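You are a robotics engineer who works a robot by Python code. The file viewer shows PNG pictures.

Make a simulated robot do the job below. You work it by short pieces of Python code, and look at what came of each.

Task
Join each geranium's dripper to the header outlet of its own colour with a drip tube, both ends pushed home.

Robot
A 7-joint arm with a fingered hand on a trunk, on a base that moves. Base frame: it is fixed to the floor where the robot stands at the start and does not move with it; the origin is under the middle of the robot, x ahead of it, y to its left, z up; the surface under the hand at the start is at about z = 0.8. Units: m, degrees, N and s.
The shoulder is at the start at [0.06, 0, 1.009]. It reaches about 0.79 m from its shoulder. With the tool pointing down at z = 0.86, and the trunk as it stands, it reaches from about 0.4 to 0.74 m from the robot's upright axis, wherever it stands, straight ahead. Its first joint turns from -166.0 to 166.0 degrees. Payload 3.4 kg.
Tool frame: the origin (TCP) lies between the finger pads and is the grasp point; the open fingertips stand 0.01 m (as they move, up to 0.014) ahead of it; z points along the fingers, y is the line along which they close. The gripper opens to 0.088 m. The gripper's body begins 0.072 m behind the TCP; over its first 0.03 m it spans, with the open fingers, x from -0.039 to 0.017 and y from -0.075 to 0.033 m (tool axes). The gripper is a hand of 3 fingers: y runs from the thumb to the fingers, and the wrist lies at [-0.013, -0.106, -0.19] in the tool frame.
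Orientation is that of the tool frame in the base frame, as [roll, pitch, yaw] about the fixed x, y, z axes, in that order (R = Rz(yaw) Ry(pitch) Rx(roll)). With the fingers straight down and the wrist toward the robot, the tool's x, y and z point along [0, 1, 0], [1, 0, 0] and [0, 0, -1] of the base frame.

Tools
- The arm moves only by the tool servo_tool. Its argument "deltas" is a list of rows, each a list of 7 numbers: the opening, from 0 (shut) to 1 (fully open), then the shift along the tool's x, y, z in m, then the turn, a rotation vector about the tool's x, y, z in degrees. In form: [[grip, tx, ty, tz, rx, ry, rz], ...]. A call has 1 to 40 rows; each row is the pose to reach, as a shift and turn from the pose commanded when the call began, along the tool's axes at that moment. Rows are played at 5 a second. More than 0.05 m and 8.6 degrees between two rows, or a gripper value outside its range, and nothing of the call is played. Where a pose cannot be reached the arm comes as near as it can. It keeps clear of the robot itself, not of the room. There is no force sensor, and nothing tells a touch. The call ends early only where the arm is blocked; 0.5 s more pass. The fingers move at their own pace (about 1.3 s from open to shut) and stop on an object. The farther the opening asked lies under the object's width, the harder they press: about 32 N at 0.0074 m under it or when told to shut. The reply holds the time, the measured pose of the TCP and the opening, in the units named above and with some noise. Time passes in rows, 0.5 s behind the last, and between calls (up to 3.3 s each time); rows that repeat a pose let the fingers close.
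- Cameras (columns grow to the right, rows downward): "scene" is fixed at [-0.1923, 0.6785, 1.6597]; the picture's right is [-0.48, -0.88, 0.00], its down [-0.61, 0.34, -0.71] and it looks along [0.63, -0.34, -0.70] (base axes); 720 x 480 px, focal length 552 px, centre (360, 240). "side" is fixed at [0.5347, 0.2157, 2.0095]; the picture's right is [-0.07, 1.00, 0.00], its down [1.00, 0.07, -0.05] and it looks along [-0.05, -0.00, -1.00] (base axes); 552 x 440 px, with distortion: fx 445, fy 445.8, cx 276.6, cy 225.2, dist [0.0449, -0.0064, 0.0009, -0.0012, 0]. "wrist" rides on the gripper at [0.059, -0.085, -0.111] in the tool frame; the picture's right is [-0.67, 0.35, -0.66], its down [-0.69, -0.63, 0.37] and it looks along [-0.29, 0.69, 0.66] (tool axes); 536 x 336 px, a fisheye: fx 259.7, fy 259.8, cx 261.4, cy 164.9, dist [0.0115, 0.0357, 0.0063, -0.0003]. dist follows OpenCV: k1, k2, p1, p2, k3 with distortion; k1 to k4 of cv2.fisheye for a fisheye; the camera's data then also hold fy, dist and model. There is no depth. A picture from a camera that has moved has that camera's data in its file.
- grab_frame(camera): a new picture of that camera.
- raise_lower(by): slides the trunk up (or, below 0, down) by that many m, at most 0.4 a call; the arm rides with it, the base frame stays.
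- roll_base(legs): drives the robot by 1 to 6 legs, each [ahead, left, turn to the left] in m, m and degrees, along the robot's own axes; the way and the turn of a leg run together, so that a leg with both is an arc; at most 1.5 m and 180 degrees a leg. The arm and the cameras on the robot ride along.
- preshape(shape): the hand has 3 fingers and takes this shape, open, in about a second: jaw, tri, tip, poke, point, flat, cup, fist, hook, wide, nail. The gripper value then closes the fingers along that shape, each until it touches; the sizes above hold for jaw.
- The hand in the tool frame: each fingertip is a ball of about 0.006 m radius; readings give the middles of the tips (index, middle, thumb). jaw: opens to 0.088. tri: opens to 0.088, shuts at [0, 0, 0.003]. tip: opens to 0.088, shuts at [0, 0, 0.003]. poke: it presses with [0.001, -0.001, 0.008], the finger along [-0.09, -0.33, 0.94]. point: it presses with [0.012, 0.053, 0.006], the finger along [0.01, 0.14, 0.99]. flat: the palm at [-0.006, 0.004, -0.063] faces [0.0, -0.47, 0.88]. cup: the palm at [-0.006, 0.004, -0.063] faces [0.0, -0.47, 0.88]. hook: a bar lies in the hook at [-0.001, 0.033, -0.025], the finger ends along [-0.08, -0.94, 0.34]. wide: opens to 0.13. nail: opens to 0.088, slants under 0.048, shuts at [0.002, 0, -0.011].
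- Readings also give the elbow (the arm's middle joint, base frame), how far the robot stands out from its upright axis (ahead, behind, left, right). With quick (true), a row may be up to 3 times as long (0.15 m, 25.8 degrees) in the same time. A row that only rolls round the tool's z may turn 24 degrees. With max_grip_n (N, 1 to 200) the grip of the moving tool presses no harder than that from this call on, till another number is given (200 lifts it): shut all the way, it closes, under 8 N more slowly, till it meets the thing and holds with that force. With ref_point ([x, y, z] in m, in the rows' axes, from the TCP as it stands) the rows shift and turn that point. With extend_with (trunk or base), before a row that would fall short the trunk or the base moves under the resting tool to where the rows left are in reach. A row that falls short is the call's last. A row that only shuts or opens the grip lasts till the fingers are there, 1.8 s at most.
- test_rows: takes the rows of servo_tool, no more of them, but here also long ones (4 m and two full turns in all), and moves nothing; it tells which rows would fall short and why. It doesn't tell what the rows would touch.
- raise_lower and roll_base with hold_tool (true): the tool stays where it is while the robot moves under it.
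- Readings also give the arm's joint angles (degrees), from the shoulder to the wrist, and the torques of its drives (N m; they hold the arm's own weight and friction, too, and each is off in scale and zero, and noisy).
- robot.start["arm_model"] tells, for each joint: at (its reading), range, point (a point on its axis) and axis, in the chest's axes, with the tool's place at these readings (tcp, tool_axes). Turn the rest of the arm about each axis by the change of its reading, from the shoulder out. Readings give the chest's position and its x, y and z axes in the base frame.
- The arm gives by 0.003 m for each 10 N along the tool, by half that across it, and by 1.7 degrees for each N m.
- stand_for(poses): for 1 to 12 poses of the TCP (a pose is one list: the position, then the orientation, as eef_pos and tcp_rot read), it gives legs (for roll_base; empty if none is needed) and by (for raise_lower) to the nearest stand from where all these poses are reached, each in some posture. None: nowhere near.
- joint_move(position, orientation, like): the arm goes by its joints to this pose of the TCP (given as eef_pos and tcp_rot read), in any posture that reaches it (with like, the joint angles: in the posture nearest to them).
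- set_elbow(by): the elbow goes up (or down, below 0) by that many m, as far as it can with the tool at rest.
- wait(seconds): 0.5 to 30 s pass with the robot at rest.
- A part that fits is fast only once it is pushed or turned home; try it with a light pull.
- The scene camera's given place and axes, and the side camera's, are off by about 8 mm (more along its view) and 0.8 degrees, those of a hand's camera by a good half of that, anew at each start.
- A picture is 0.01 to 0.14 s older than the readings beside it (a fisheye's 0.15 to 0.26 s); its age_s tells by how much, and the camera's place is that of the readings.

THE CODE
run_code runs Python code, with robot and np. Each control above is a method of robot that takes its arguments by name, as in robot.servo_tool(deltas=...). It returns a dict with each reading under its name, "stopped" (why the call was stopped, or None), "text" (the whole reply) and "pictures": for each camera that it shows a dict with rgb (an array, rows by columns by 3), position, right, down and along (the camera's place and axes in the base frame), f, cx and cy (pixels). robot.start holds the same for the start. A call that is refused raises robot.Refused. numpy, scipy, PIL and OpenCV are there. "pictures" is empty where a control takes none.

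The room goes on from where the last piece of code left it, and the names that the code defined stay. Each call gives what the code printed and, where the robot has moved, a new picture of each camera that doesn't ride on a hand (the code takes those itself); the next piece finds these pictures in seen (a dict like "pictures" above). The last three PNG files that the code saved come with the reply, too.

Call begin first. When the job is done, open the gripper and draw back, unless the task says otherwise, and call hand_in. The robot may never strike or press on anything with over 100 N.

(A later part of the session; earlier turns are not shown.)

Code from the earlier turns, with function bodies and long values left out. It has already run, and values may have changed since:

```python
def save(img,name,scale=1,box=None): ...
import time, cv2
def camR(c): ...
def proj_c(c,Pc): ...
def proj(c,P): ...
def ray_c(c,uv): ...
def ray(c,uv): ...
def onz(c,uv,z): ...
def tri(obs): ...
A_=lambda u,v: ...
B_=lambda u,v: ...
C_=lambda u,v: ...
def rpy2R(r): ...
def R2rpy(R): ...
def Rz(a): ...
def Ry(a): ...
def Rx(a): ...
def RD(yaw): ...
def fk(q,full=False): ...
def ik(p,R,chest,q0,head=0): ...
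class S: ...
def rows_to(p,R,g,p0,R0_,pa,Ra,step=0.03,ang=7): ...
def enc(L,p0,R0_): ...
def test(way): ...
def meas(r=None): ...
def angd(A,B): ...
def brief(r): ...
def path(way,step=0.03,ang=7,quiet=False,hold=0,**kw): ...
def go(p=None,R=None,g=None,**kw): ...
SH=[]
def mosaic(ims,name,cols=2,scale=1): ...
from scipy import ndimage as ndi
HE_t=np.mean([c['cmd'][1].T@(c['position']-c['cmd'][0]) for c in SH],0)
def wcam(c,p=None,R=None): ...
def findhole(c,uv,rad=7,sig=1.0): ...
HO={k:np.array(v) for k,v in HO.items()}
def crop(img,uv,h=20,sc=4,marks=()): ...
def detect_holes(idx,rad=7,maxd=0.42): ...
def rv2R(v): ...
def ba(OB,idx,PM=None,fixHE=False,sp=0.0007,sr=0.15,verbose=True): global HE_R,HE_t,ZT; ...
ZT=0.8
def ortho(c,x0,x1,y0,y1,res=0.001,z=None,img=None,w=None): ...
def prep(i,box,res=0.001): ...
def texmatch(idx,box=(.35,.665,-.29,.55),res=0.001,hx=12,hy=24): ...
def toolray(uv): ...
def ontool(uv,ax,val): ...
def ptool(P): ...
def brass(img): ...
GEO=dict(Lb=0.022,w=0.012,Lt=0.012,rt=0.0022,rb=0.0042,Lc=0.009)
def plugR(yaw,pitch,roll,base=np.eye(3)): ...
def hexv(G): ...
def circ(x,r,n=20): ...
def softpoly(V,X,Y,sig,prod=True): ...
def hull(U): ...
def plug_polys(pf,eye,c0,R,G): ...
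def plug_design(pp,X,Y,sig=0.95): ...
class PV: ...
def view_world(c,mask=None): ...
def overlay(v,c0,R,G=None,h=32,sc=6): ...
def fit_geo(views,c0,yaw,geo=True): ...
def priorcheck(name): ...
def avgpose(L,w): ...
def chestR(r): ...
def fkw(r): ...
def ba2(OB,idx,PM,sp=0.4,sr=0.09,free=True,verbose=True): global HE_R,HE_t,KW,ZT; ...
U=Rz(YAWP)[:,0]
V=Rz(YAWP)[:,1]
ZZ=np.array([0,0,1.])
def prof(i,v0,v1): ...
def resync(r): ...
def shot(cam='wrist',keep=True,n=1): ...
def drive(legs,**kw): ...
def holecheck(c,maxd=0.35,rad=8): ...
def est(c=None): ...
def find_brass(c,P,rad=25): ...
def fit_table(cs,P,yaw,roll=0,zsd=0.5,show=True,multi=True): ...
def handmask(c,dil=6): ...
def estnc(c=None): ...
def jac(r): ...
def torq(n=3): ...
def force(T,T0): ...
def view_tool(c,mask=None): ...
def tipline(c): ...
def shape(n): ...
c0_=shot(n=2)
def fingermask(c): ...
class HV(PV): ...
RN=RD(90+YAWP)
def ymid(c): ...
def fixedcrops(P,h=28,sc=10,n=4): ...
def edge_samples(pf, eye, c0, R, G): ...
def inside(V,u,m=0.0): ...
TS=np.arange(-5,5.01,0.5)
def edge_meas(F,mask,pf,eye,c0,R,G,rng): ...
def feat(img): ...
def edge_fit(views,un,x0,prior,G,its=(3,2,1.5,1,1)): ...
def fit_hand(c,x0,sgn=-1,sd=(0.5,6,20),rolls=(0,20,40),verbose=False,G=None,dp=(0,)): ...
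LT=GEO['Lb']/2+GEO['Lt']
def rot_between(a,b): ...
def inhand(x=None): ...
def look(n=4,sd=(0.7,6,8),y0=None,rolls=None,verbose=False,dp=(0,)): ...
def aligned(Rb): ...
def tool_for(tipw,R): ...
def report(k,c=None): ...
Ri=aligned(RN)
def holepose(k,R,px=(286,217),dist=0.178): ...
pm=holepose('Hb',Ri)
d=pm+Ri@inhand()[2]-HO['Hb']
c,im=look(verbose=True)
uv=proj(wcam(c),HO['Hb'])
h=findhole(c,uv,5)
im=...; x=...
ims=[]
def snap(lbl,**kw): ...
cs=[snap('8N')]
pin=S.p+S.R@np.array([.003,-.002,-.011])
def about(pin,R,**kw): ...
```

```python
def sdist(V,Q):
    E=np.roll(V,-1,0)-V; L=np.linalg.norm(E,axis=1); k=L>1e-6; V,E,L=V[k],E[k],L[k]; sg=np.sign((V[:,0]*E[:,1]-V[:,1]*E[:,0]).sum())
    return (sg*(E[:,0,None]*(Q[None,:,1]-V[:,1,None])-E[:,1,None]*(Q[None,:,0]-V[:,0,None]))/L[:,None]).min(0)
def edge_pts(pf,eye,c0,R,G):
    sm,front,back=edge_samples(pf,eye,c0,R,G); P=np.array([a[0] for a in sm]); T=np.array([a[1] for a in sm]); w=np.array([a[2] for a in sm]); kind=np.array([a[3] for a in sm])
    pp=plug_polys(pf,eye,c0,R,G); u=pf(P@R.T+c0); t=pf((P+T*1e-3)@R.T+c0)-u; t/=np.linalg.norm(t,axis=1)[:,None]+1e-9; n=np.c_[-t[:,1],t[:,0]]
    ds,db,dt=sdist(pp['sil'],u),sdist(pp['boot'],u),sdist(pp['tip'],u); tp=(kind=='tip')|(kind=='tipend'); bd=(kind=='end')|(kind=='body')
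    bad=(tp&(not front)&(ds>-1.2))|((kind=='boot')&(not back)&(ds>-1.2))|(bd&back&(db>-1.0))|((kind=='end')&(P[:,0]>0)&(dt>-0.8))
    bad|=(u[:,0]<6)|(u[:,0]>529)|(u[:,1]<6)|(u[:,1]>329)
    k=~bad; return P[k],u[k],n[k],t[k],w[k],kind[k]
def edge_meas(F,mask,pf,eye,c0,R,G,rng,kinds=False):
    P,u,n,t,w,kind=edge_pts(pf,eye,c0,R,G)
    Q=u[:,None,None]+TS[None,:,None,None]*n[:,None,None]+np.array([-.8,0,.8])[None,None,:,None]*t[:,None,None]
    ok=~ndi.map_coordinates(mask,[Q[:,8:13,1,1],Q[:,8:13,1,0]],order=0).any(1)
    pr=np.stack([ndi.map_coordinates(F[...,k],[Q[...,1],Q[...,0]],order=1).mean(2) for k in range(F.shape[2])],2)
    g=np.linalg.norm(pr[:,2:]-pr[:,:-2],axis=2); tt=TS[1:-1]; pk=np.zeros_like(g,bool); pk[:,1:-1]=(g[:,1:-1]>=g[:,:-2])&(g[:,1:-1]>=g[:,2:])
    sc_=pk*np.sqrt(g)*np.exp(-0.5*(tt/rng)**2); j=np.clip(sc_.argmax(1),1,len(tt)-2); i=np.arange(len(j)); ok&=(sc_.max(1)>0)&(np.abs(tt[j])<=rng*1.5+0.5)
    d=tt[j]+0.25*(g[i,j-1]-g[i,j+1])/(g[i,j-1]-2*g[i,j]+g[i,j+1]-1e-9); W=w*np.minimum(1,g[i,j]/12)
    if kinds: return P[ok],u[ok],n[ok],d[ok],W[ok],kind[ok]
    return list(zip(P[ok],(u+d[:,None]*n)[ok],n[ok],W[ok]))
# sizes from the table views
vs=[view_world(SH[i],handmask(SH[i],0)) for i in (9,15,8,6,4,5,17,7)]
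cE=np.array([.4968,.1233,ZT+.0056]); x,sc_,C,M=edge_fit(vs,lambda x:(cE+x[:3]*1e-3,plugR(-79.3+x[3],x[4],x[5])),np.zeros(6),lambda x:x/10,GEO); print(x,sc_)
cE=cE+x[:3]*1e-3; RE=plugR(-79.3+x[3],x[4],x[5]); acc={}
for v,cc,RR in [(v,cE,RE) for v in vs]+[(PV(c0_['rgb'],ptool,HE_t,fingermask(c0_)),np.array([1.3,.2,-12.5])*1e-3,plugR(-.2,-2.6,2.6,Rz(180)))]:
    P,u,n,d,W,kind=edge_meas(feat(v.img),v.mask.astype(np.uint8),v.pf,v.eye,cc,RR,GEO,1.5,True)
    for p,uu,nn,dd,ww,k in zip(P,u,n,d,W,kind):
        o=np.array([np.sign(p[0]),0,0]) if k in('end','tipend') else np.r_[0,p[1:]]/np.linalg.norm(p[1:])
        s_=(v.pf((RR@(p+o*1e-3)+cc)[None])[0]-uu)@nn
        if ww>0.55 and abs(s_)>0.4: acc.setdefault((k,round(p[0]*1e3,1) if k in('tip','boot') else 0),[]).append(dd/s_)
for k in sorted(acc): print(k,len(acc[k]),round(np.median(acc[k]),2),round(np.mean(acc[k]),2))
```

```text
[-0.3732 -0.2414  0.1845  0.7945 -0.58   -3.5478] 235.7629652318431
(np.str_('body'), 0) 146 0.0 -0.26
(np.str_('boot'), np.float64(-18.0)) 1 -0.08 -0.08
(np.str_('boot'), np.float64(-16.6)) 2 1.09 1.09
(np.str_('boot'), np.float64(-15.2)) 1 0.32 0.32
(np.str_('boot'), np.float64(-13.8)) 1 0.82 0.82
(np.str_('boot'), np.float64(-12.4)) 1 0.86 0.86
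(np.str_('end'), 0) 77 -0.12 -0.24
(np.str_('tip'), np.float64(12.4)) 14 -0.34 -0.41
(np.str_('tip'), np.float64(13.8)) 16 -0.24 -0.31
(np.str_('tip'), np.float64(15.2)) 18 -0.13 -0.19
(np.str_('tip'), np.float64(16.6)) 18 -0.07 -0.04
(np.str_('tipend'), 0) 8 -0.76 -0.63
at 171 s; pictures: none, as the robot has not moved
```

```python
GEO.update(rb=0.0037,rt=0.0018,Lt=0.0105); LT=GEO['Lb']/2+GEO['Lt']
def fit_hand(c,x0,sgn=-1,sd=(0.7,8,20),span=(15,25),verbose=False,G=None,top=5):
    G=G or GEO; v=PV(c['rgb'],ptool,HE_t,fingermask(c)); base=np.eye(3) if sgn>0 else Rz(180); x0=np.array(x0,float)
    un=lambda x:(x[:3]*1e-3,plugR(x[3],x[4],x[5],base))
    F=ndi.gaussian_filter(feat(v.img),(0.5,0.5,0)); gy,gx=np.gradient(F,axis=(0,1)); Jxx,Jxy,Jyy=[(a*b).sum(2)*~v.mask for a,b in((gx,gx),(gx,gy),(gy,gy))]
    dd=np.array([(a,b) for a in np.arange(-4,4.1,0.7) for b in np.arange(-3.5,3.6,0.7)]); c0=x0[:3]*1e-3
    sh=ptool(c0+np.c_[dd[:,0],0*dd[:,0],dd[:,1]]*1e-3)-ptool(c0); L=[]
    for yw in x0[3]+np.arange(-span[0],span[0]+1,5):
        for pt in x0[4]+np.arange(-span[1],span[1]+1,5):
            for roll in range(0,60,10):
                x=np.r_[x0[:3],yw,pt,roll]; P,u,n,t,w,kind=edge_pts(ptool,HE_t,*un(x),G); Q=u[None]+sh[:,None]; co=[Q[...,1],Q[...,0]]
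                a,b,d=[ndi.map_coordinates(J,co,order=1) for J in(Jxx,Jxy,Jyy)]; gn=a*n[:,0]**2+2*b*n[:,0]*n[:,1]+d*n[:,1]**2; gt=a+d-gn
                e=np.sqrt(np.clip(gn-2*gt,0,None)); s_=(w*e/(e+10)).sum(1); j=s_.argmax(); x[0]+=dd[j,0]; x[2]+=dd[j,1]; L.append((s_[j]-0.2*((yw-x0[3])/sd[1])**2,x))
    L.sort(key=lambda a:-a[0]); res=[]
    for s0,xs in L[:top]:
        x,sc_,C,M=edge_fit([v],un,xs,lambda x:np.array([(x[1]-x0[1])/sd[0],(x[3]-x0[3])/sd[1],(x[4]-x0[4])/sd[2],(x[5]-xs[5])/20,(x[0]-x0[0])/5,(x[2]-x0[2])/5]),G,its=(1.5,1.2,1,1))
        if verbose: print('  fit',round(s0,1),np.round(xs,1),np.round(x,1),round(sc_,1))
        res.append((sc_,x,M))
    res.sort(key=lambda a:-a[0]); best=res[0]; tipof=lambda x:un(x)[0]+un(x)[1][:,0]*LT
    w=np.exp((np.array([a[0] for a in res])-best[0])/1.5); X=np.array([a[1] for a in res]); X[:,5]=best[1][5]+(X[:,5]-best[1][5]+30)%60-30; x=w@X/w.sum()
    cc,R=un(x); tip=tipof(x)
    print('in hand',np.round(x,1),'tip',np.round(tip*1e3,1),'+-',np.round(np.sqrt(w@(np.array([tipof(a) for a in X])-tip)**2/w.sum())*1e3,1),'px',np.round(ptool(tip)[0],1),'score',round(best[0],1))
    v.img=np.clip(255*(c['rgb']/200.)**0.7,0,255); im=overlay(v,cc,R,G,36,6)
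    return x,cc,R,np.vstack([im,crop(v.img.astype(np.uint8),ptool(cc+R[:,0]*.004)[0],36,6,[(m,(255,0,0)) for m in best[2][0][1]])])
ims=[]; t=time.time()
for k in (cs[0],cs[2],cs[4],cs[5]):
    x,cc,Rp,im=fit_hand(k,[1,-1.7,-11.5,0,-20,0],-1,verbose=True); ims.append(im)
mosaic(ims,'a.png',4); print(time.time()-t)
```

```text
fit 15.7 [ -0.9  -1.7 -12.9  -5.  -15.   20. ] [ -1.1  -1.7 -12.2  -7.8 -19.4  22.1] 19.5
  fit 15.4 [ -0.9  -1.7 -12.9 -10.  -20.   20. ] [ -1.1  -1.7 -12.2  -7.7 -19.4  22.1] 19.6
  fit 15.3 [ -0.9  -1.7 -12.9  -5.  -15.   30. ] [ -1.1  -1.7 -12.2  -7.8 -19.4  22.4] 19.5
  fit 14.9 [ -0.9  -1.7 -12.9 -10.  -20.   30. ] [ -1.   -1.7 -12.2  -7.8 -19.4  22.4] 19.5
  fit 14.3 [ -1.6  -1.7 -12.2   0.  -10.   20. ] [ -0.5  -1.6 -12.3  -2.1 -13.8  20.5] 19.0
in hand [ -1.   -1.7 -12.2  -6.9 -18.6  22. ] tip [-20.6   0.7  -5.6] +- [0.1 0.6 0.7] px [284.7 233.2] score 19.6
  fit 15.5 [ -0.2  -1.7 -13.6   0.  -15.   20. ] [ -0.5  -1.5 -12.9   2.4 -14.   23.6] 19.1
  fit 14.9 [ -1.6  -1.7 -12.9  -5.  -20.   20. ] [ -0.7  -1.8 -13.2  -5.2 -20.8  20.2] 17.8
  fit 14.9 [ -0.2  -1.7 -13.6   0.  -15.   30. ] [ -0.5  -1.5 -12.9   2.4 -14.1  24.1] 19.0
  fit 14.4 [ -0.9  -1.7 -12.9  -5.  -20.   30. ] [ -0.8  -1.8 -13.   -4.9 -20.7  25.1] 20.3
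  fit 14.1 [ -1.6  -1.7 -12.9   5.  -10.   20. ] [ -0.5  -1.5 -12.9   2.4 -14.   23.9] 19.1
in hand [ -0.7  -1.6 -13.   -1.1 -17.2  24.1] tip [-20.6  -1.3  -6.8] +- [0.3 1.1 1.1] px [285.2 235.4] score 20.3
  fit 13.7 [ -0.2  -1.7 -13.6   0.  -20.   30. ] [ -0.5  -1.6 -13.2  -1.1 -19.3  23.4] 18.8
  fit 12.9 [ -0.2  -1.7 -12.9   0.  -20.    0. ] [ -1.   -1.4 -12.5   1.2 -18.5   9.8] 16.1
  fit 12.9 [ -0.2  -1.7 -13.6 -10.  -25.   30. ] [ -0.8  -1.8 -13.3  -6.4 -23.5  23.9] 17.7
  fit 12.8 [ -0.2  -1.7 -12.9   0.  -20.   50. ] [ -1.1  -1.4 -12.4   1.7 -18.4  67.3] 15.9
  fit 12.8 [ -0.9  -1.7 -12.9  -5.  -25.   30. ] [ -0.8  -1.8 -13.3  -6.4 -23.5  23.9] 17.7
in hand [ -0.7  -1.7 -13.1  -3.  -21.   21.7] tip [-20.2  -0.6  -5.6] +- [0.3 0.9 0.6] px [283.6 234.5] score 18.8
  fit 14.0 [ -0.2  -1.7 -13.6   0.  -20.   30. ] [ -0.8  -1.6 -12.8  -0.8 -20.5  31.6] 16.0
  fit 13.0 [ -0.9  -1.7 -12.9  -5.  -25.   30. ] [ -0.7  -1.6 -13.   -1.5 -20.8  30.9] 17.2
  fit 12.9 [ -0.2  -1.7 -13.6   5.  -15.   30. ] [ -1.1  -1.7 -12.7   2.3 -18.5  31.6] 16.2
  fit 12.7 [ -0.9  -1.7 -13.6 -10.  -25.   30. ] [ -0.5  -1.8 -13.2  -3.9 -22.8  31.8] 16.6
  fit 12.7 [ -0.2  -1.7 -13.6   0.  -20.   40. ] [ -0.9  -1.5 -12.7  -0.1 -20.3  33.7] 15.4
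in hand [ -0.8  -1.7 -12.9  -1.1 -20.8  31.6] tip [-20.3  -1.3  -5.5] +- [0.4 0.6 0.3] px [283.3 235.6] score 17.2
16.356040239334106
at 171 s; pictures: a.png
```

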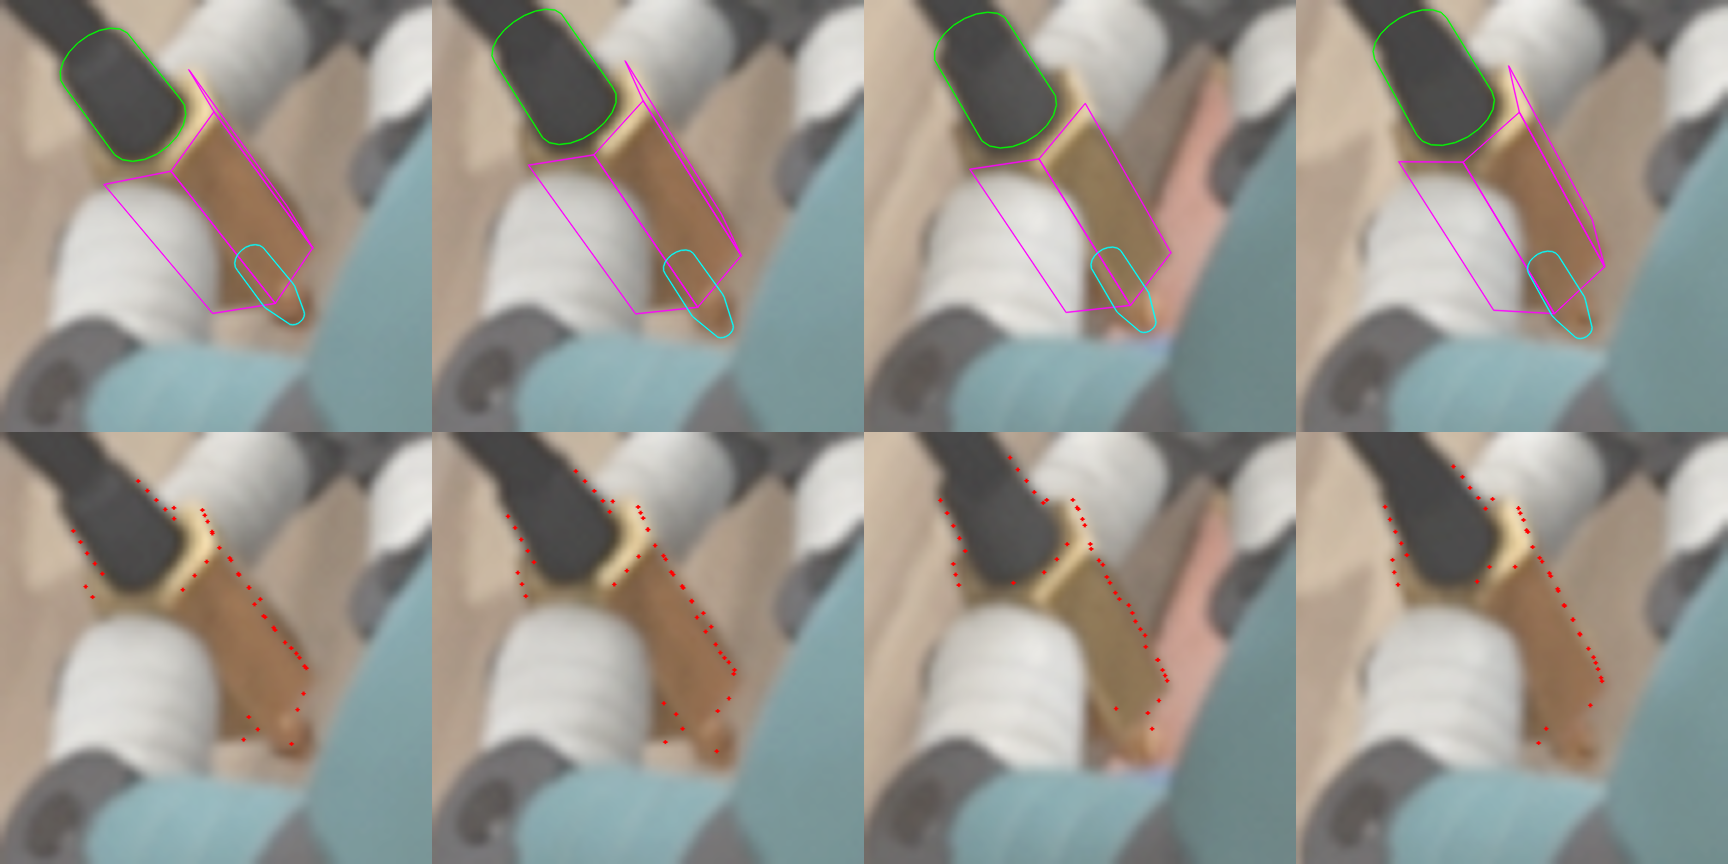

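```python
S.x=x.copy(); S.x[3]=-2; S.x[4]=-21.3
def look(n=4,sd=(0.6,4,8),span=(5,10),verbose=False):
    c=shot(n=n); x0=S.x.copy(); x0[1]=S.y0; x0[3]*=0.8
    x,cc,Rp,im=fit_hand(c,x0,S.sgn,sd=sd,span=span,verbose=verbose); S.x=x; S.c=c; return c,im
S.y0=-1.7
def holemeas(k,c,rad=4):
    w=wcam(c); uv=proj(w,HO[k]); h=findhole(c,uv,rad)
    if h is None: print('no hole'); return uv,None,None
    r_=ray(w,h); X=w['position']+r_*((HO[k]-w['position'])@U)/(r_@U); print('hole px',np.round(h,1),'off',np.round(h-uv,2),'-> v,z mm',np.round([(X-HO[k])@V*1e3,(X-HO[k])[2]*1e3],2)); return uv,h,X
Ri=aligned(RN); print(R2rpy(Ri)); ims=[]
for px,dist in (((288,207),0.185),((289,209),0.178)):
    pm=holepose('Hb',Ri,px,dist); d=pm+Ri@inhand()[2]-HO['Hb']; print(pm,d)
    assert d@U<-0.003
    go(pm,Ri,step=0.01,ang=3,hold=2); c,im=look(); report('Hb'); uv,h,X=holemeas('Hb',c)
    ims+=[im,crop(c['rgb'],(278,218),27,16,[(uv,(255,0,0))])[:,216:648]]
mosaic(ims,'a.png',4)
```

```text
[179.6239  21.3    179.72  ]
[0.6675 0.0508 0.8494] [-0.0105 -0.0324  0.0107]
t 175.6 p [0.6657 0.0526 0.8476] rpy [179.8, 21.1, 180.0] err mm [-1.8  1.8 -1.8] ang 0.34 w 0.0058 q [-4, 41, -18, 87, 65, 59, -143] ch [0.0904, 0.0029, 1.0082] stop None
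in hand [ -1.5  -1.8 -12.9   0.7 -20.5  31.3] tip [-21.1  -2.   -5.6] +- [0.3 0.3 0.5] px [283.8 237.3] score 12.6
tip-hole u,v,z mm [-12.  -31.3  10.2] axis yaw -2.4 up 0.6
no hole
[0.671  0.0559 0.8458] [-0.0063 -0.0283  0.0076]
t 178.1 p [0.6686 0.0552 0.8446] rpy [179.8, 21.1, 179.9] err mm [-2.4 -0.7 -1.2] ang 0.28 w 0.0057 q [-5, 42, -18, 86, 66, 58, -142] ch [0.0904, 0.0029, 1.0082] stop None
in hand [ -1.4  -1.7 -13.2  -1.8 -23.5  35.6] tip [-20.5  -1.1  -4.8] +- [0.2 0.2 0.7] px [282.8 235.7] score 13.8
tip-hole u,v,z mm [ -8.8 -26.7   6.2] axis yaw -0.2 up -2.4
no hole
at 178 s; pictures: scene, side, a.png
```

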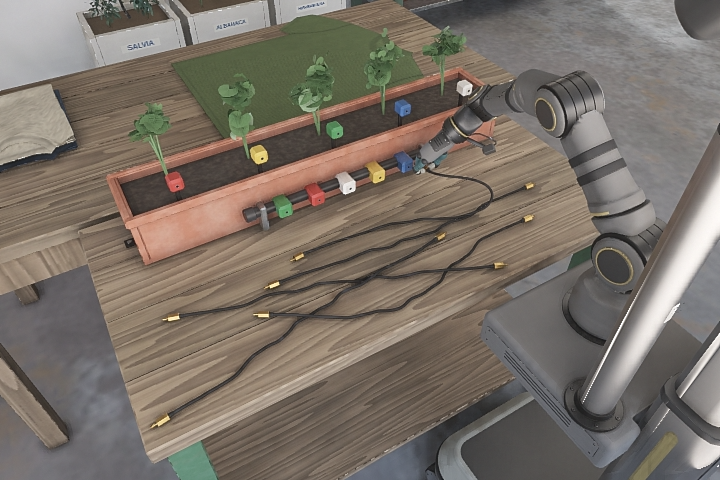

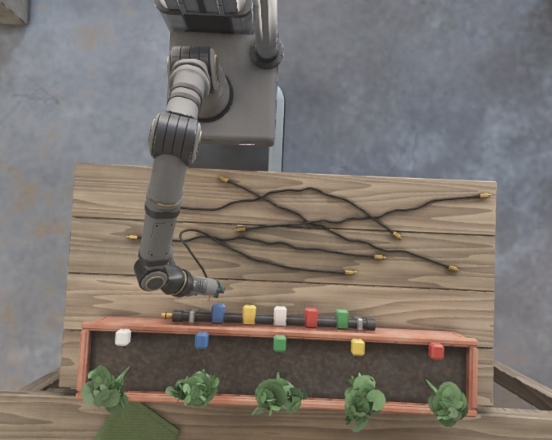

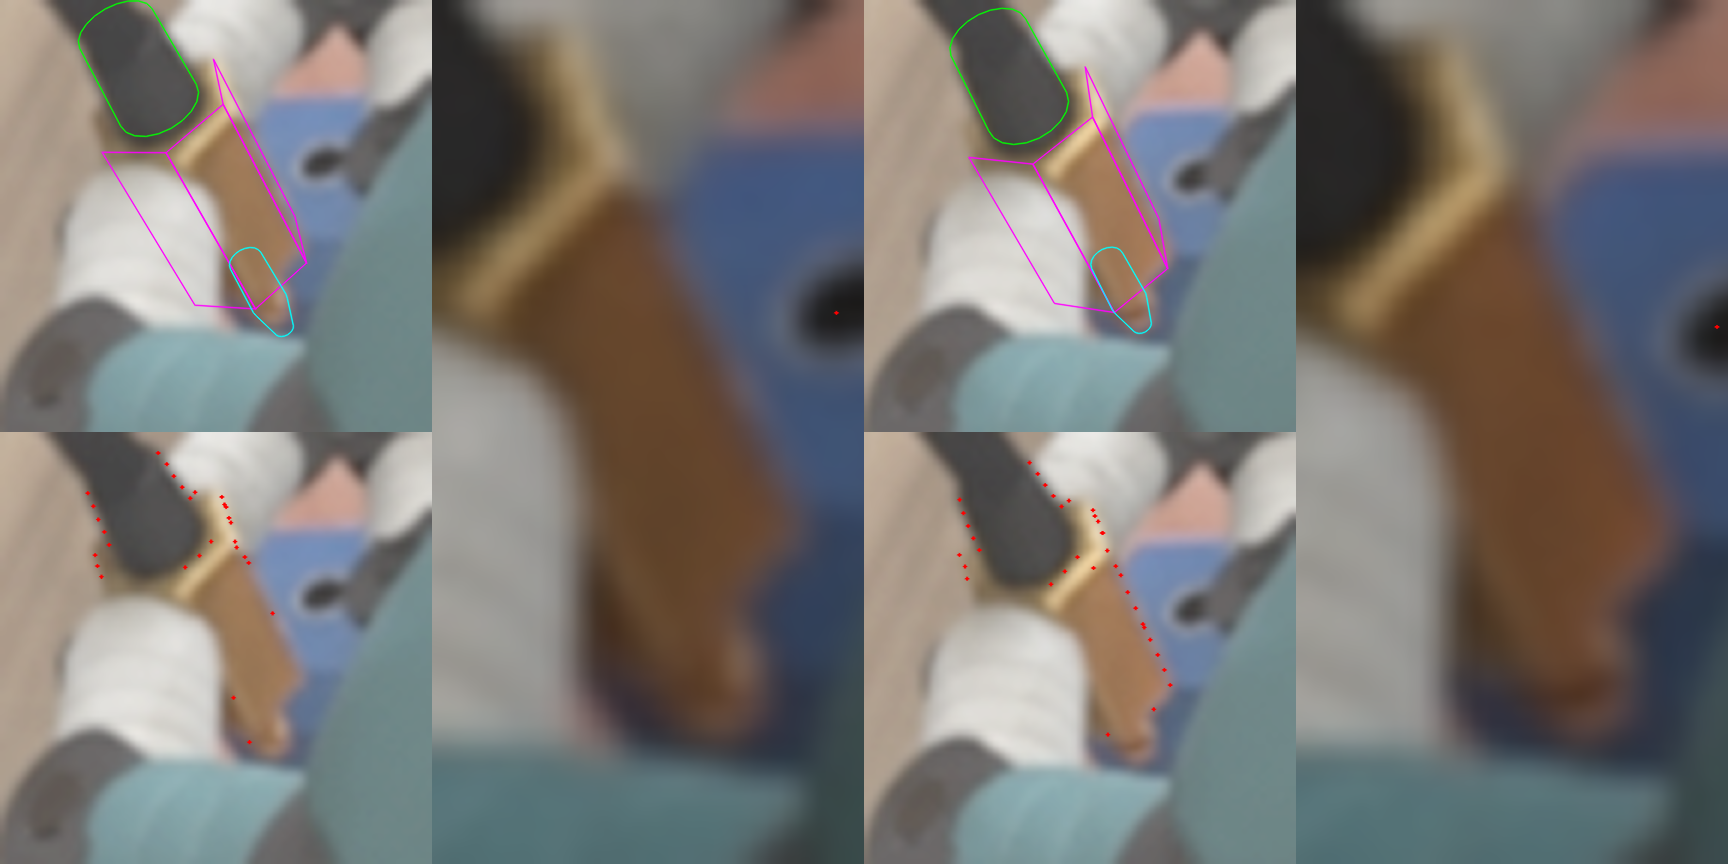

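```python
def fingermask(c):
    f=cv2.GaussianBlur(c['rgb'],(0,0),0.6).astype(float); tp=ptool(c['tips']); r,g,b=f[...,0],f[...,1],f[...,2]
    teal=(b>r*1.12+3)&(g>r*1.12+3)&(b<g*1.17)&(b>g*0.9)
    teal=ndi.binary_opening(teal,iterations=2)
    m=np.zeros(f.shape[:2],np.uint8); cv2.fillPoly(m,[np.round([tp[2]+d for d in [(-15,-4),(-10,-13),(0,-16),(10,-14),(16,-5),(16,20),(-18,20)]]).astype(np.int32)],1)
    grey=(np.abs(brass(f))<0.06)&(f.mean(2)>55)&(m>0)
    lab,n=ndi.label(ndi.binary_opening(grey)); k=lab[int(tp[2][1]),int(tp[2][0])]
    th=(lab==k) if k else np.zeros_like(grey)
    return ndi.binary_dilation(teal|th,iterations=2)
def findhole2(c,w,P,rad=4):
    # fit dark disc + ring on the face plane
    Rc=camR(w); g=c['rgb'].astype(float).mean(2)*0.5+c['rgb'].max(2)*0.5; a=np.arange(24)*np.pi/12; ring=np.cos(a)[:,None]*V+np.sin(a)[:,None]*ZZ
    def sc_(d):
        C=P+d[0]*1e-3*V+d[1]*1e-3*ZZ; o=[]
        for r in (0.8,1.6,3.6,4.2):
            q=proj_c(w,(C+ring*r*1e-3-w['position'])@Rc); o.append(ndi.map_coordinates(g,[q[:,1],q[:,0]],order=1))
        out=np.minimum((o[2]+o[3])/2,np.median(o[2:])*1.1); return (o[0].mean()+o[1].mean())/2-out.mean()
    gr=[(a_,b_) for a_ in np.arange(-rad,rad+.1,.5) for b_ in np.arange(-rad,rad+.1,.5)]; d0=min(gr,key=sc_)
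    C=P+d0[0]*1e-3*V+d0[1]*1e-3*ZZ
    for it in range(3):
        xs=np.arange(-4,4.01,.2); A,B=np.meshgrid(xs,xs); k=A**2+B**2<3.6**2; A,B=A[k],B[k]
        q=proj_c(w,(C+A[:,None]*1e-3*V+B[:,None]*1e-3*ZZ-w['position'])@Rc); I=ndi.map_coordinates(g,[q[:,1],q[:,0]],order=1)
        lo=I.min(); hi=np.median(I[A**2+B**2>3.1**2]); wt=np.clip((hi*0.7+lo*0.3-I),0,(hi-lo)*0.45)
        C=C+((wt@A)*V+(wt@B)*ZZ)/wt.sum()*1e-3
    return C,(hi-lo)/hi,np.sqrt((I<(hi+lo)/2).sum()*.04/np.pi)
def holemeas(k,c,rad=3):
    w=wcam(c); X,con,r=findhole2(c,w,HO[k],rad); print(k,'hole seen minus model v,z mm',np.round([(X-HO[k])@V*1e3,(X-HO[k])[2]*1e3],2),'contrast',round(con,2),'r',round(r,1)); return proj(w,X),X
ims=[]
for c in SH[-2:]:
    uv,X=holemeas('Hb',c); x,cc,Rp,im=fit_hand(c,[-1,-1.7,-13,-2,-24,30],-1,sd=(.6,6,10),span=(10,10),verbose=True); ims+=[im,crop(c['rgb'],(282,220),27,16,[(uv,(255,0,0))])[:,216:648]]
mosaic(ims,'a.png',4); S.x=x
```

```text
Hb hole seen minus model v,z mm [0.46 1.48] contrast 0.65 r 2.4
  fit 17.9 [ -1.5  -1.7 -13.   -2.  -24.   30. ] [ -1.1  -1.9 -13.3  -7.1 -26.5  28.8] 22.6
  fit 17.4 [ -1.5  -1.7 -13.  -12.  -29.   30. ] [ -1.1  -1.9 -13.3  -7.1 -26.5  28.8] 22.7
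  fit 17.2 [ -0.8  -1.7 -13.   -7.  -29.   30. ] [ -1.1  -1.9 -13.3  -7.1 -26.5  28.8] 22.7
  fit 17.1 [ -1.5  -1.7 -13.7  -7.  -24.   30. ] [ -1.1  -1.9 -13.3  -7.1 -26.5  28.8] 22.6
  fit 16.9 [ -0.8  -1.7 -13.    3.  -19.   30. ] [ -0.7  -1.7 -13.2  -1.1 -22.4  27.8] 20.7
in hand [ -1.1  -1.9 -13.3  -6.7 -26.3  28.7] tip [-19.7   0.3  -4.1] +- [0.1 0.4 0.3] px [281.7 233.4] score 22.7
Hb hole seen minus model v,z mm [0.14 1.73] contrast 0.62 r 2.0
  fit 18.1 [ -1.5  -1.7 -13.   -2.  -24.   30. ] [ -1.4  -1.7 -13.4  -1.4 -22.9  28.9] 20.0
  fit 17.2 [ -1.5  -1.7 -13.7  -7.  -29.   30. ] [ -1.4  -2.  -13.8  -7.8 -27.3  29. ] 23.8
  fit 17.2 [ -1.5  -1.7 -13.7 -12.  -29.   30. ] [ -1.4  -2.  -13.8  -7.8 -27.3  29. ] 23.8
  fit 16.5 [ -2.2  -1.7 -13.    3.  -19.   30. ] [ -1.4  -1.7 -13.4  -1.4 -22.9  28.9] 20.1
  fit 16.4 [ -1.5  -1.7 -13.7  -7.  -24.   30. ] [ -1.5  -2.  -13.8  -7.6 -27.2  28.9] 23.0
in hand [ -1.4  -2.  -13.8  -7.4 -27.   28.9] tip [-19.9   0.4  -4.3] +- [0.2 0.4 0.2] px [282.2 233.3] score 23.8
at 178 s; pictures: a.png
```

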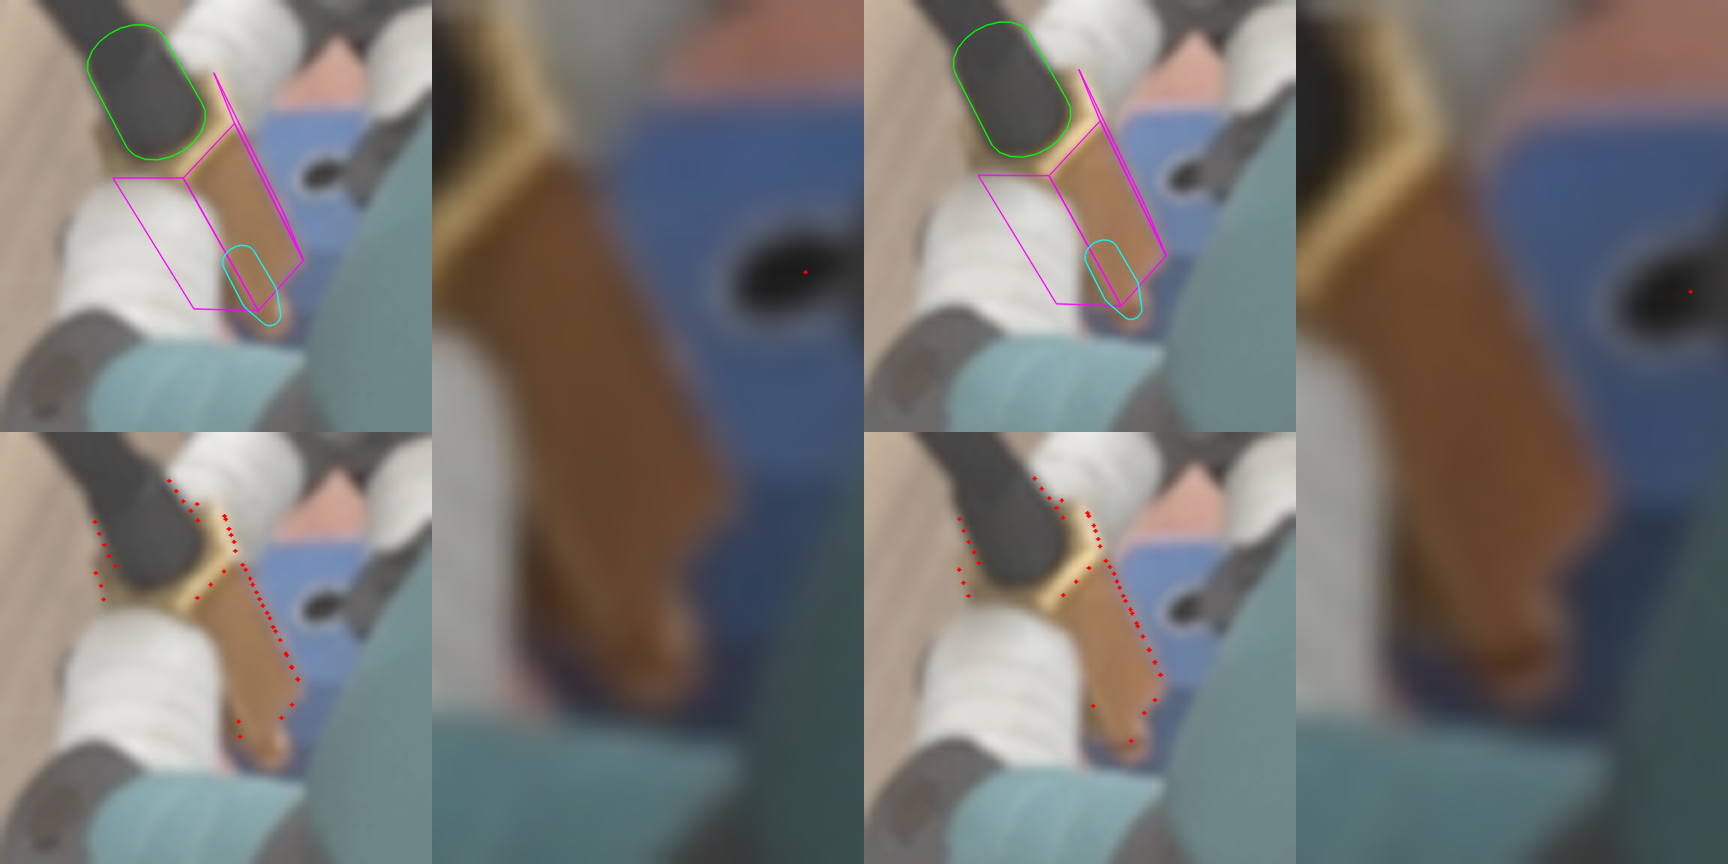

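```python
OFF={k:np.zeros(3) for k in HO}; OFF['Hb']=0.0002*V+0.0007*ZZ
def H(k): return HO[k]+OFF[k]
def report(k,c=None,pose=None):
    p,R=pose or estnc(c or S.c); cc,a,tip=inhand(); d=p+R@tip-H(k); aw=R@a; o=np.array([d@U,d@V,d[2]])*1e3
    print(f'tip-hole u,v,z mm {np.round(o,1)} axis yaw {np.degrees(np.arctan2(aw@V,aw@U)):.1f} up {np.degrees(np.arcsin(aw[2])):.1f}'); return o
def tipto(k,uvz,R=None,n=3,tol=0.3):
    tgt=H(k)+(uvz[0]*U+uvz[1]*V+uvz[2]*ZZ)*1e-3; R=S.R if R is None else R
    go(tool_for(tgt,R),R,step=0.008,ang=3,hold=2,quiet=True)
    for i in range(n):
        p,Rm=estnc(); e=tgt-(p+Rm@inhand()[2])
        if np.linalg.norm(e)<tol*1e-3: break
        go(S.p+e*0.7,hold=1,quiet=True)
def uvzF(F): return np.round([F@U,F@V,F[2]],1)
def gam(c): return np.clip(255*(c['rgb']/200.)**0.7,0,255).astype(np.uint8)
Ri=aligned(RN); tipto('Hb',(-5,0,0),Ri); c,im=look(); report('Hb'); ims=[im]
tipto('Hb',(-3,0,0)); c,im=look(); report('Hb'); ims.append(im); T0=torq()
for i in range(6):
    go(S.p+0.001*U,hold=1,quiet=True); F=force(torq(2),T0); c=shot(n=2); print('F',uvzF(F),end=' '); report('Hb',c)
    if F@U<-1.0: break
c,im=look(); report('Hb'); ims.append(im)
mosaic(ims,'a.png',4)
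```

```text
in hand [ -2.4  -1.9 -14.2  -5.9 -30.9  36.2] tip [-20.2  -0.1  -3.5] +- [0.1 0.6 0.5] px [281.3 234.4] score 20.3
tip-hole u,v,z mm [-5.1  0.7 -1.2] axis yaw -1.2 up -4.1
in hand [  1.2  -1.7 -13.8  -4.2 -49.1  11.2] tip [-12.4  -0.7   2. ] +- [0.5 0.1 0.3] px [266.1 229.5] score 7.4
tip-hole u,v,z mm [-7.5 -0.9 -8.1] axis yaw -2.8 up -22.2
F [ 0.3  0.2 -0.5] tip-hole u,v,z mm [-7.5 -0.8 -8.1] axis yaw -2.7 up -22.2
F [ 0.2  0.2 -0.5] tip-hole u,v,z mm [-6.6 -0.6 -7.5] axis yaw -2.7 up -22.2
F [ 0.2  0.2 -0.4] tip-hole u,v,z mm [-6.6 -0.6 -7.5] axis yaw -2.7 up -22.2
F [ 0.3  0.3 -0.6] tip-hole u,v,z mm [-4.9 -1.9 -8.4] axis yaw -2.7 up -22.3
F [ 0.1  0.2 -0.3] tip-hole u,v,z mm [-3.8 -2.5 -7.4] axis yaw -2.7 up -22.2
F [ 0.3  0.2 -0.6] tip-hole u,v,z mm [-2.5 -1.4 -8.2] axis yaw -2.7 up -22.3
in hand [  3.   -1.7 -16.5  -3.8 -51.8   4.4] tip [-9.9 -0.8 -0.1] +- [0.5 0.1 1.1] px [265.5 226.3] score 10.4
tip-hole u,v,z mm [-5.8 -1.1 -7.5] axis yaw -3.0 up -25.0
at 200 s; pictures: scene, side, a.png
```

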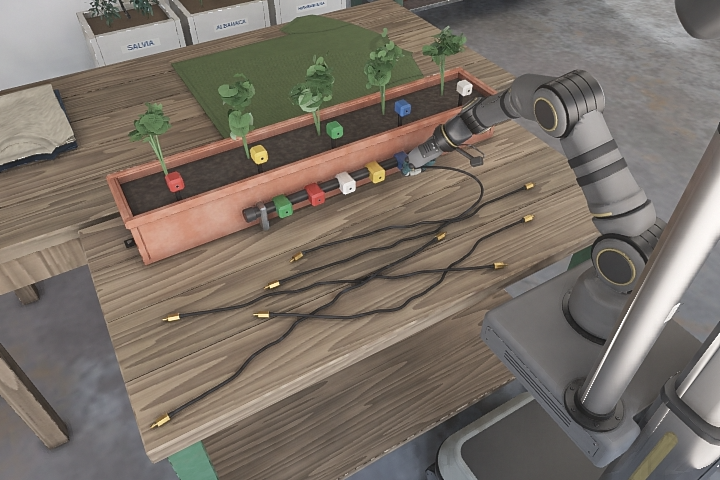

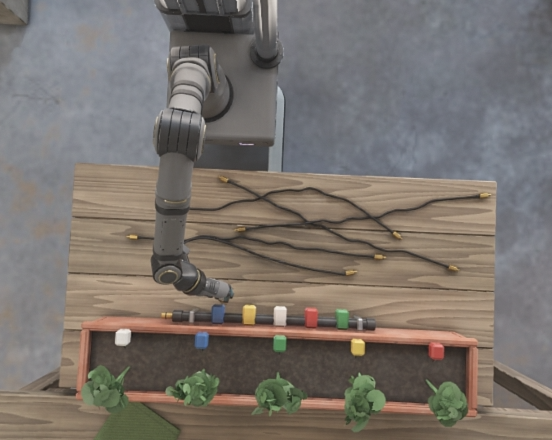

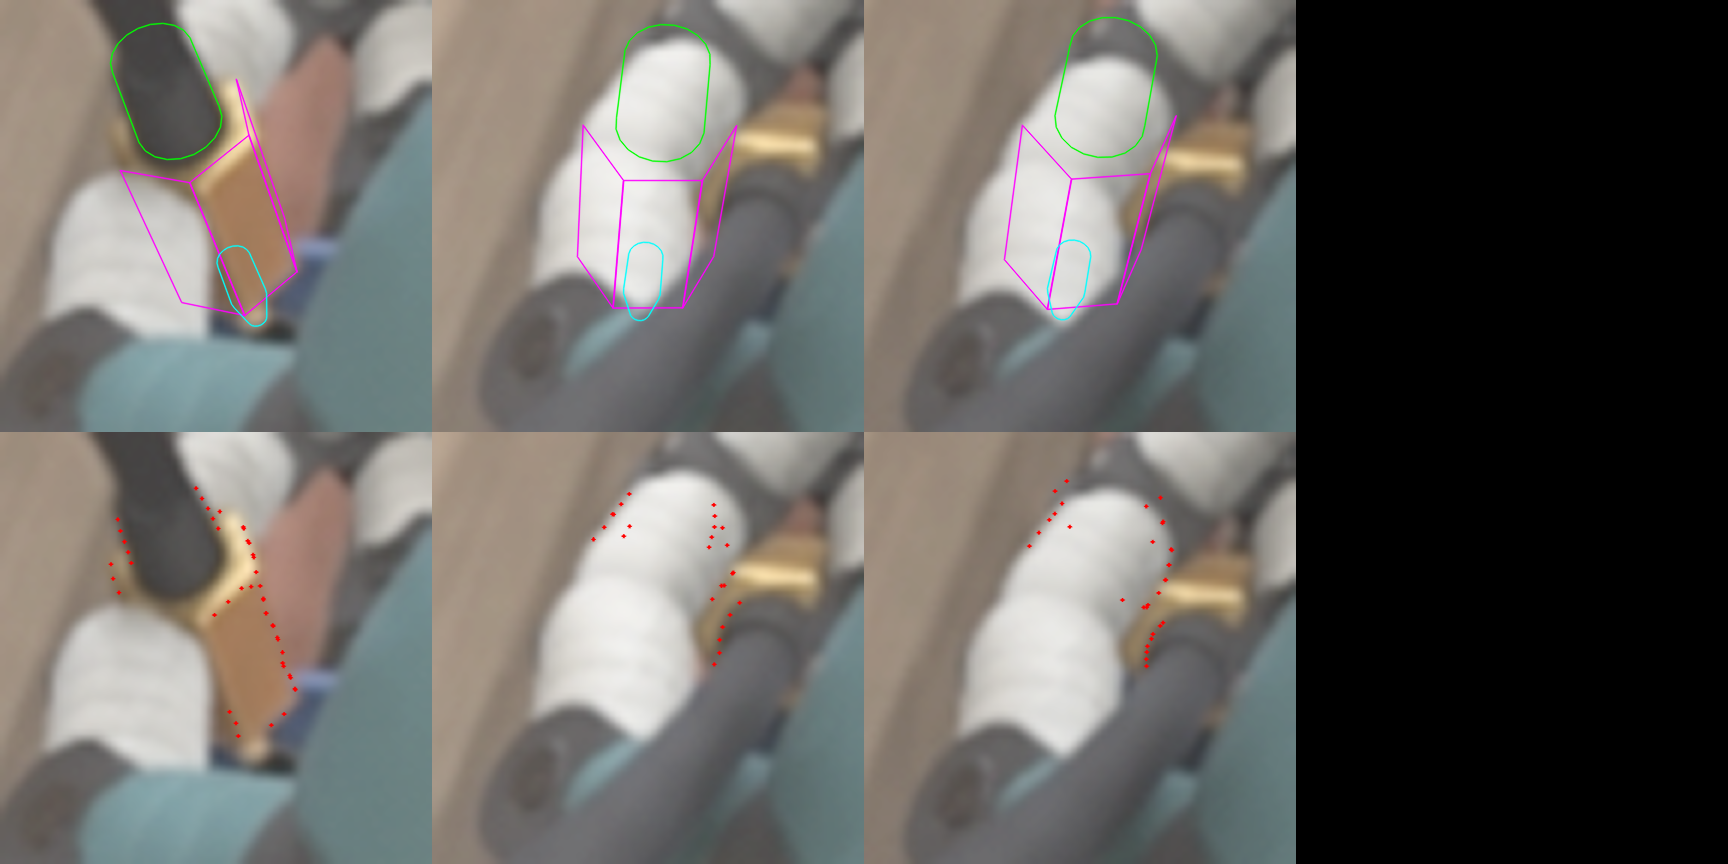

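```python
c=shot(n=2); save(gam(c),'a.png',2); mosaic(fixedcrops(S.p+[-.03,0,.01],45,7),'b.png',2); print(c['tips'])
```

```text
[[ 0.0037  0.002  -0.0114]
 [-0.0084 -0.0017 -0.0498]
 [ 0.003  -0.0066 -0.0121]]
at 200 s; pictures: a.png, b.png
```

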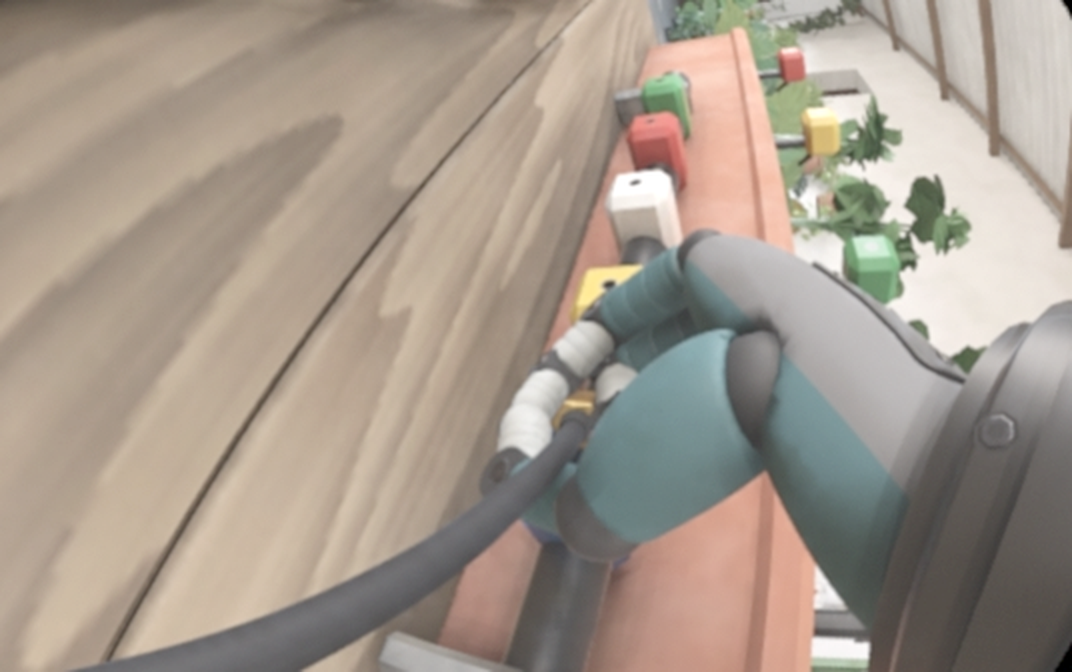

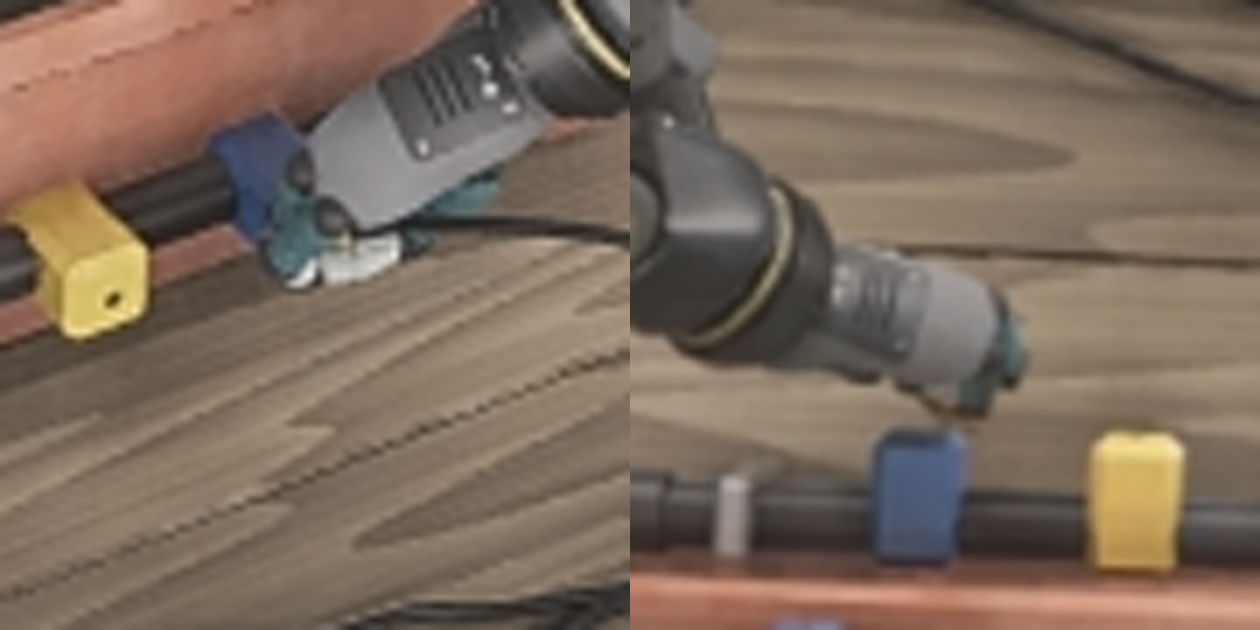

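```python
go(S.p-0.03*U,step=0.008,quiet=True)
go([.63,.08,.825],Ry(-8)@RN,step=0.008,ang=4)
go([.63,.08,.803],Ry(-3)@RN,step=0.005,ang=4)
go(g=0.5,hold=4,max_grip_n=6); c=shot(n=1)
go([.63,.08,.88],RN,step=0.008,hold=2); c2=shot(n=2)
mosaic([gam(c),gam(c2)],'a.png',2,1.4)
```

```text
t 202.8 p [0.6286 0.0801 0.8225] rpy [-179.8, 7.9, -178.3] err mm [-1.4  0.1 -2.5] ang 0.11 w 0.0001 q [-8, 45, -19, 84, 59, 65, -130] ch [0.0894, 0.002, 1.0093] stop None
t 204.3 p [0.6299 0.0808 0.8021] rpy [-179.8, 3.0, -178.1] err mm [-0.1  0.8 -0.9] ang 0.2 w 0.0001 q [-8, 51, -19, 78, 58, 68, -126] ch [0.0894, 0.0019, 1.0093] stop None
t 206.1 p [0.6298 0.0809 0.8022] rpy [-179.8, 3.0, -178.1] err mm [-0.2  0.9 -0.8] ang 0.2 w 0.044 q [-8, 51, -19, 78, 58, 68, -126] ch [0.0894, 0.002, 1.0093] stop None
t 208.6 p [0.629  0.0809 0.879 ] rpy [180.0, 0.0, -178.2] err mm [-1.   0.9 -1. ] ang 0.08 w 0.044 q [-9, 45, -22, 73, 54, 79, -116] ch [0.0894, 0.002, 1.009] stop None
at 209 s; pictures: scene, side, a.png
```

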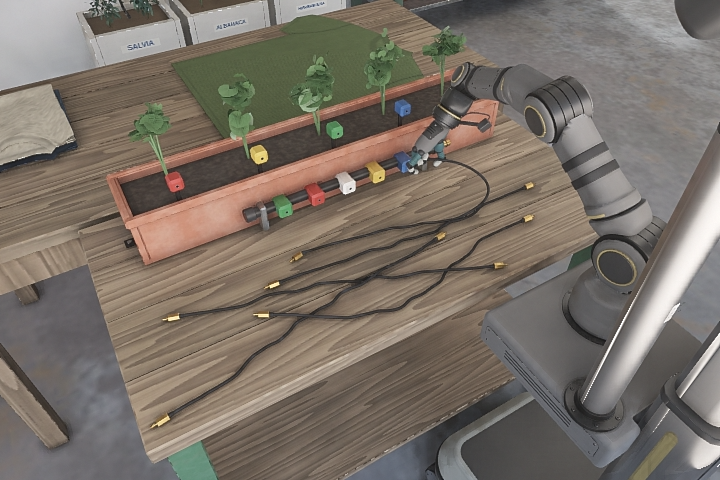

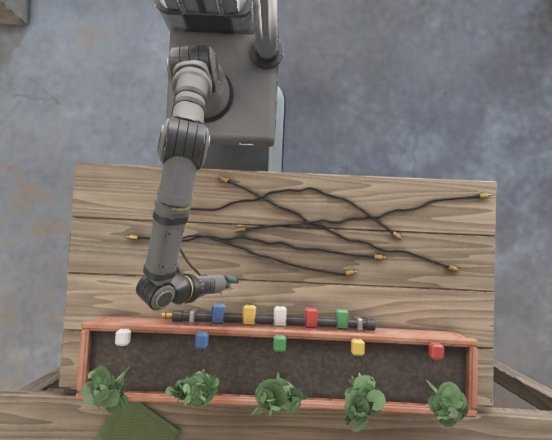

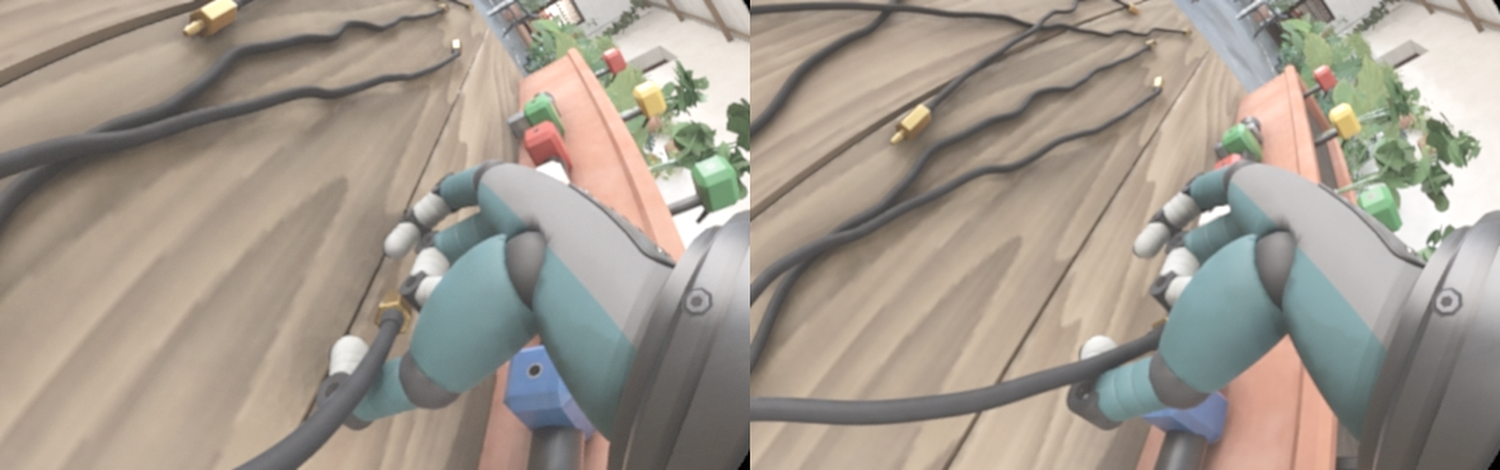

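```python
go([.63,.08,.825],RN,step=0.008)
go(g=1.0,hold=4); c=shot(n=1)
go([.635,.12,.83],RN,step=0.008,hold=2); c2=shot(n=2)
mosaic([gam(c),gam(c2)],'a.png',2,1.4)
```

```text
t 210.5 p [0.6304 0.0808 0.8248] rpy [-180.0, -0.1, -178.1] err mm [ 0.4  0.8 -0.2] ang 0.21 w 0.044 q [-8, 50, -20, 75, 55, 73, -121] ch [0.0895, 0.002, 1.009] stop None
t 212.4 p [0.6303 0.0807 0.8251] rpy [180.0, 0.0, -178.2] err mm [0.3 0.7 0.1] ang 0.08 w 0.0879 q [-8, 50, -20, 75, 55, 73, -121] ch [0.0894, 0.002, 1.009] stop None
t 214.1 p [0.634  0.1221 0.8296] rpy [180.0, 0.0, -178.2] err mm [-1.   2.1 -0.4] ang 0.08 w 0.0879 q [-11, 50, -18, 73, 55, 71, -116] ch [0.0894, 0.002, 1.009] stop None
at 214 s; pictures: scene, side, a.png
```

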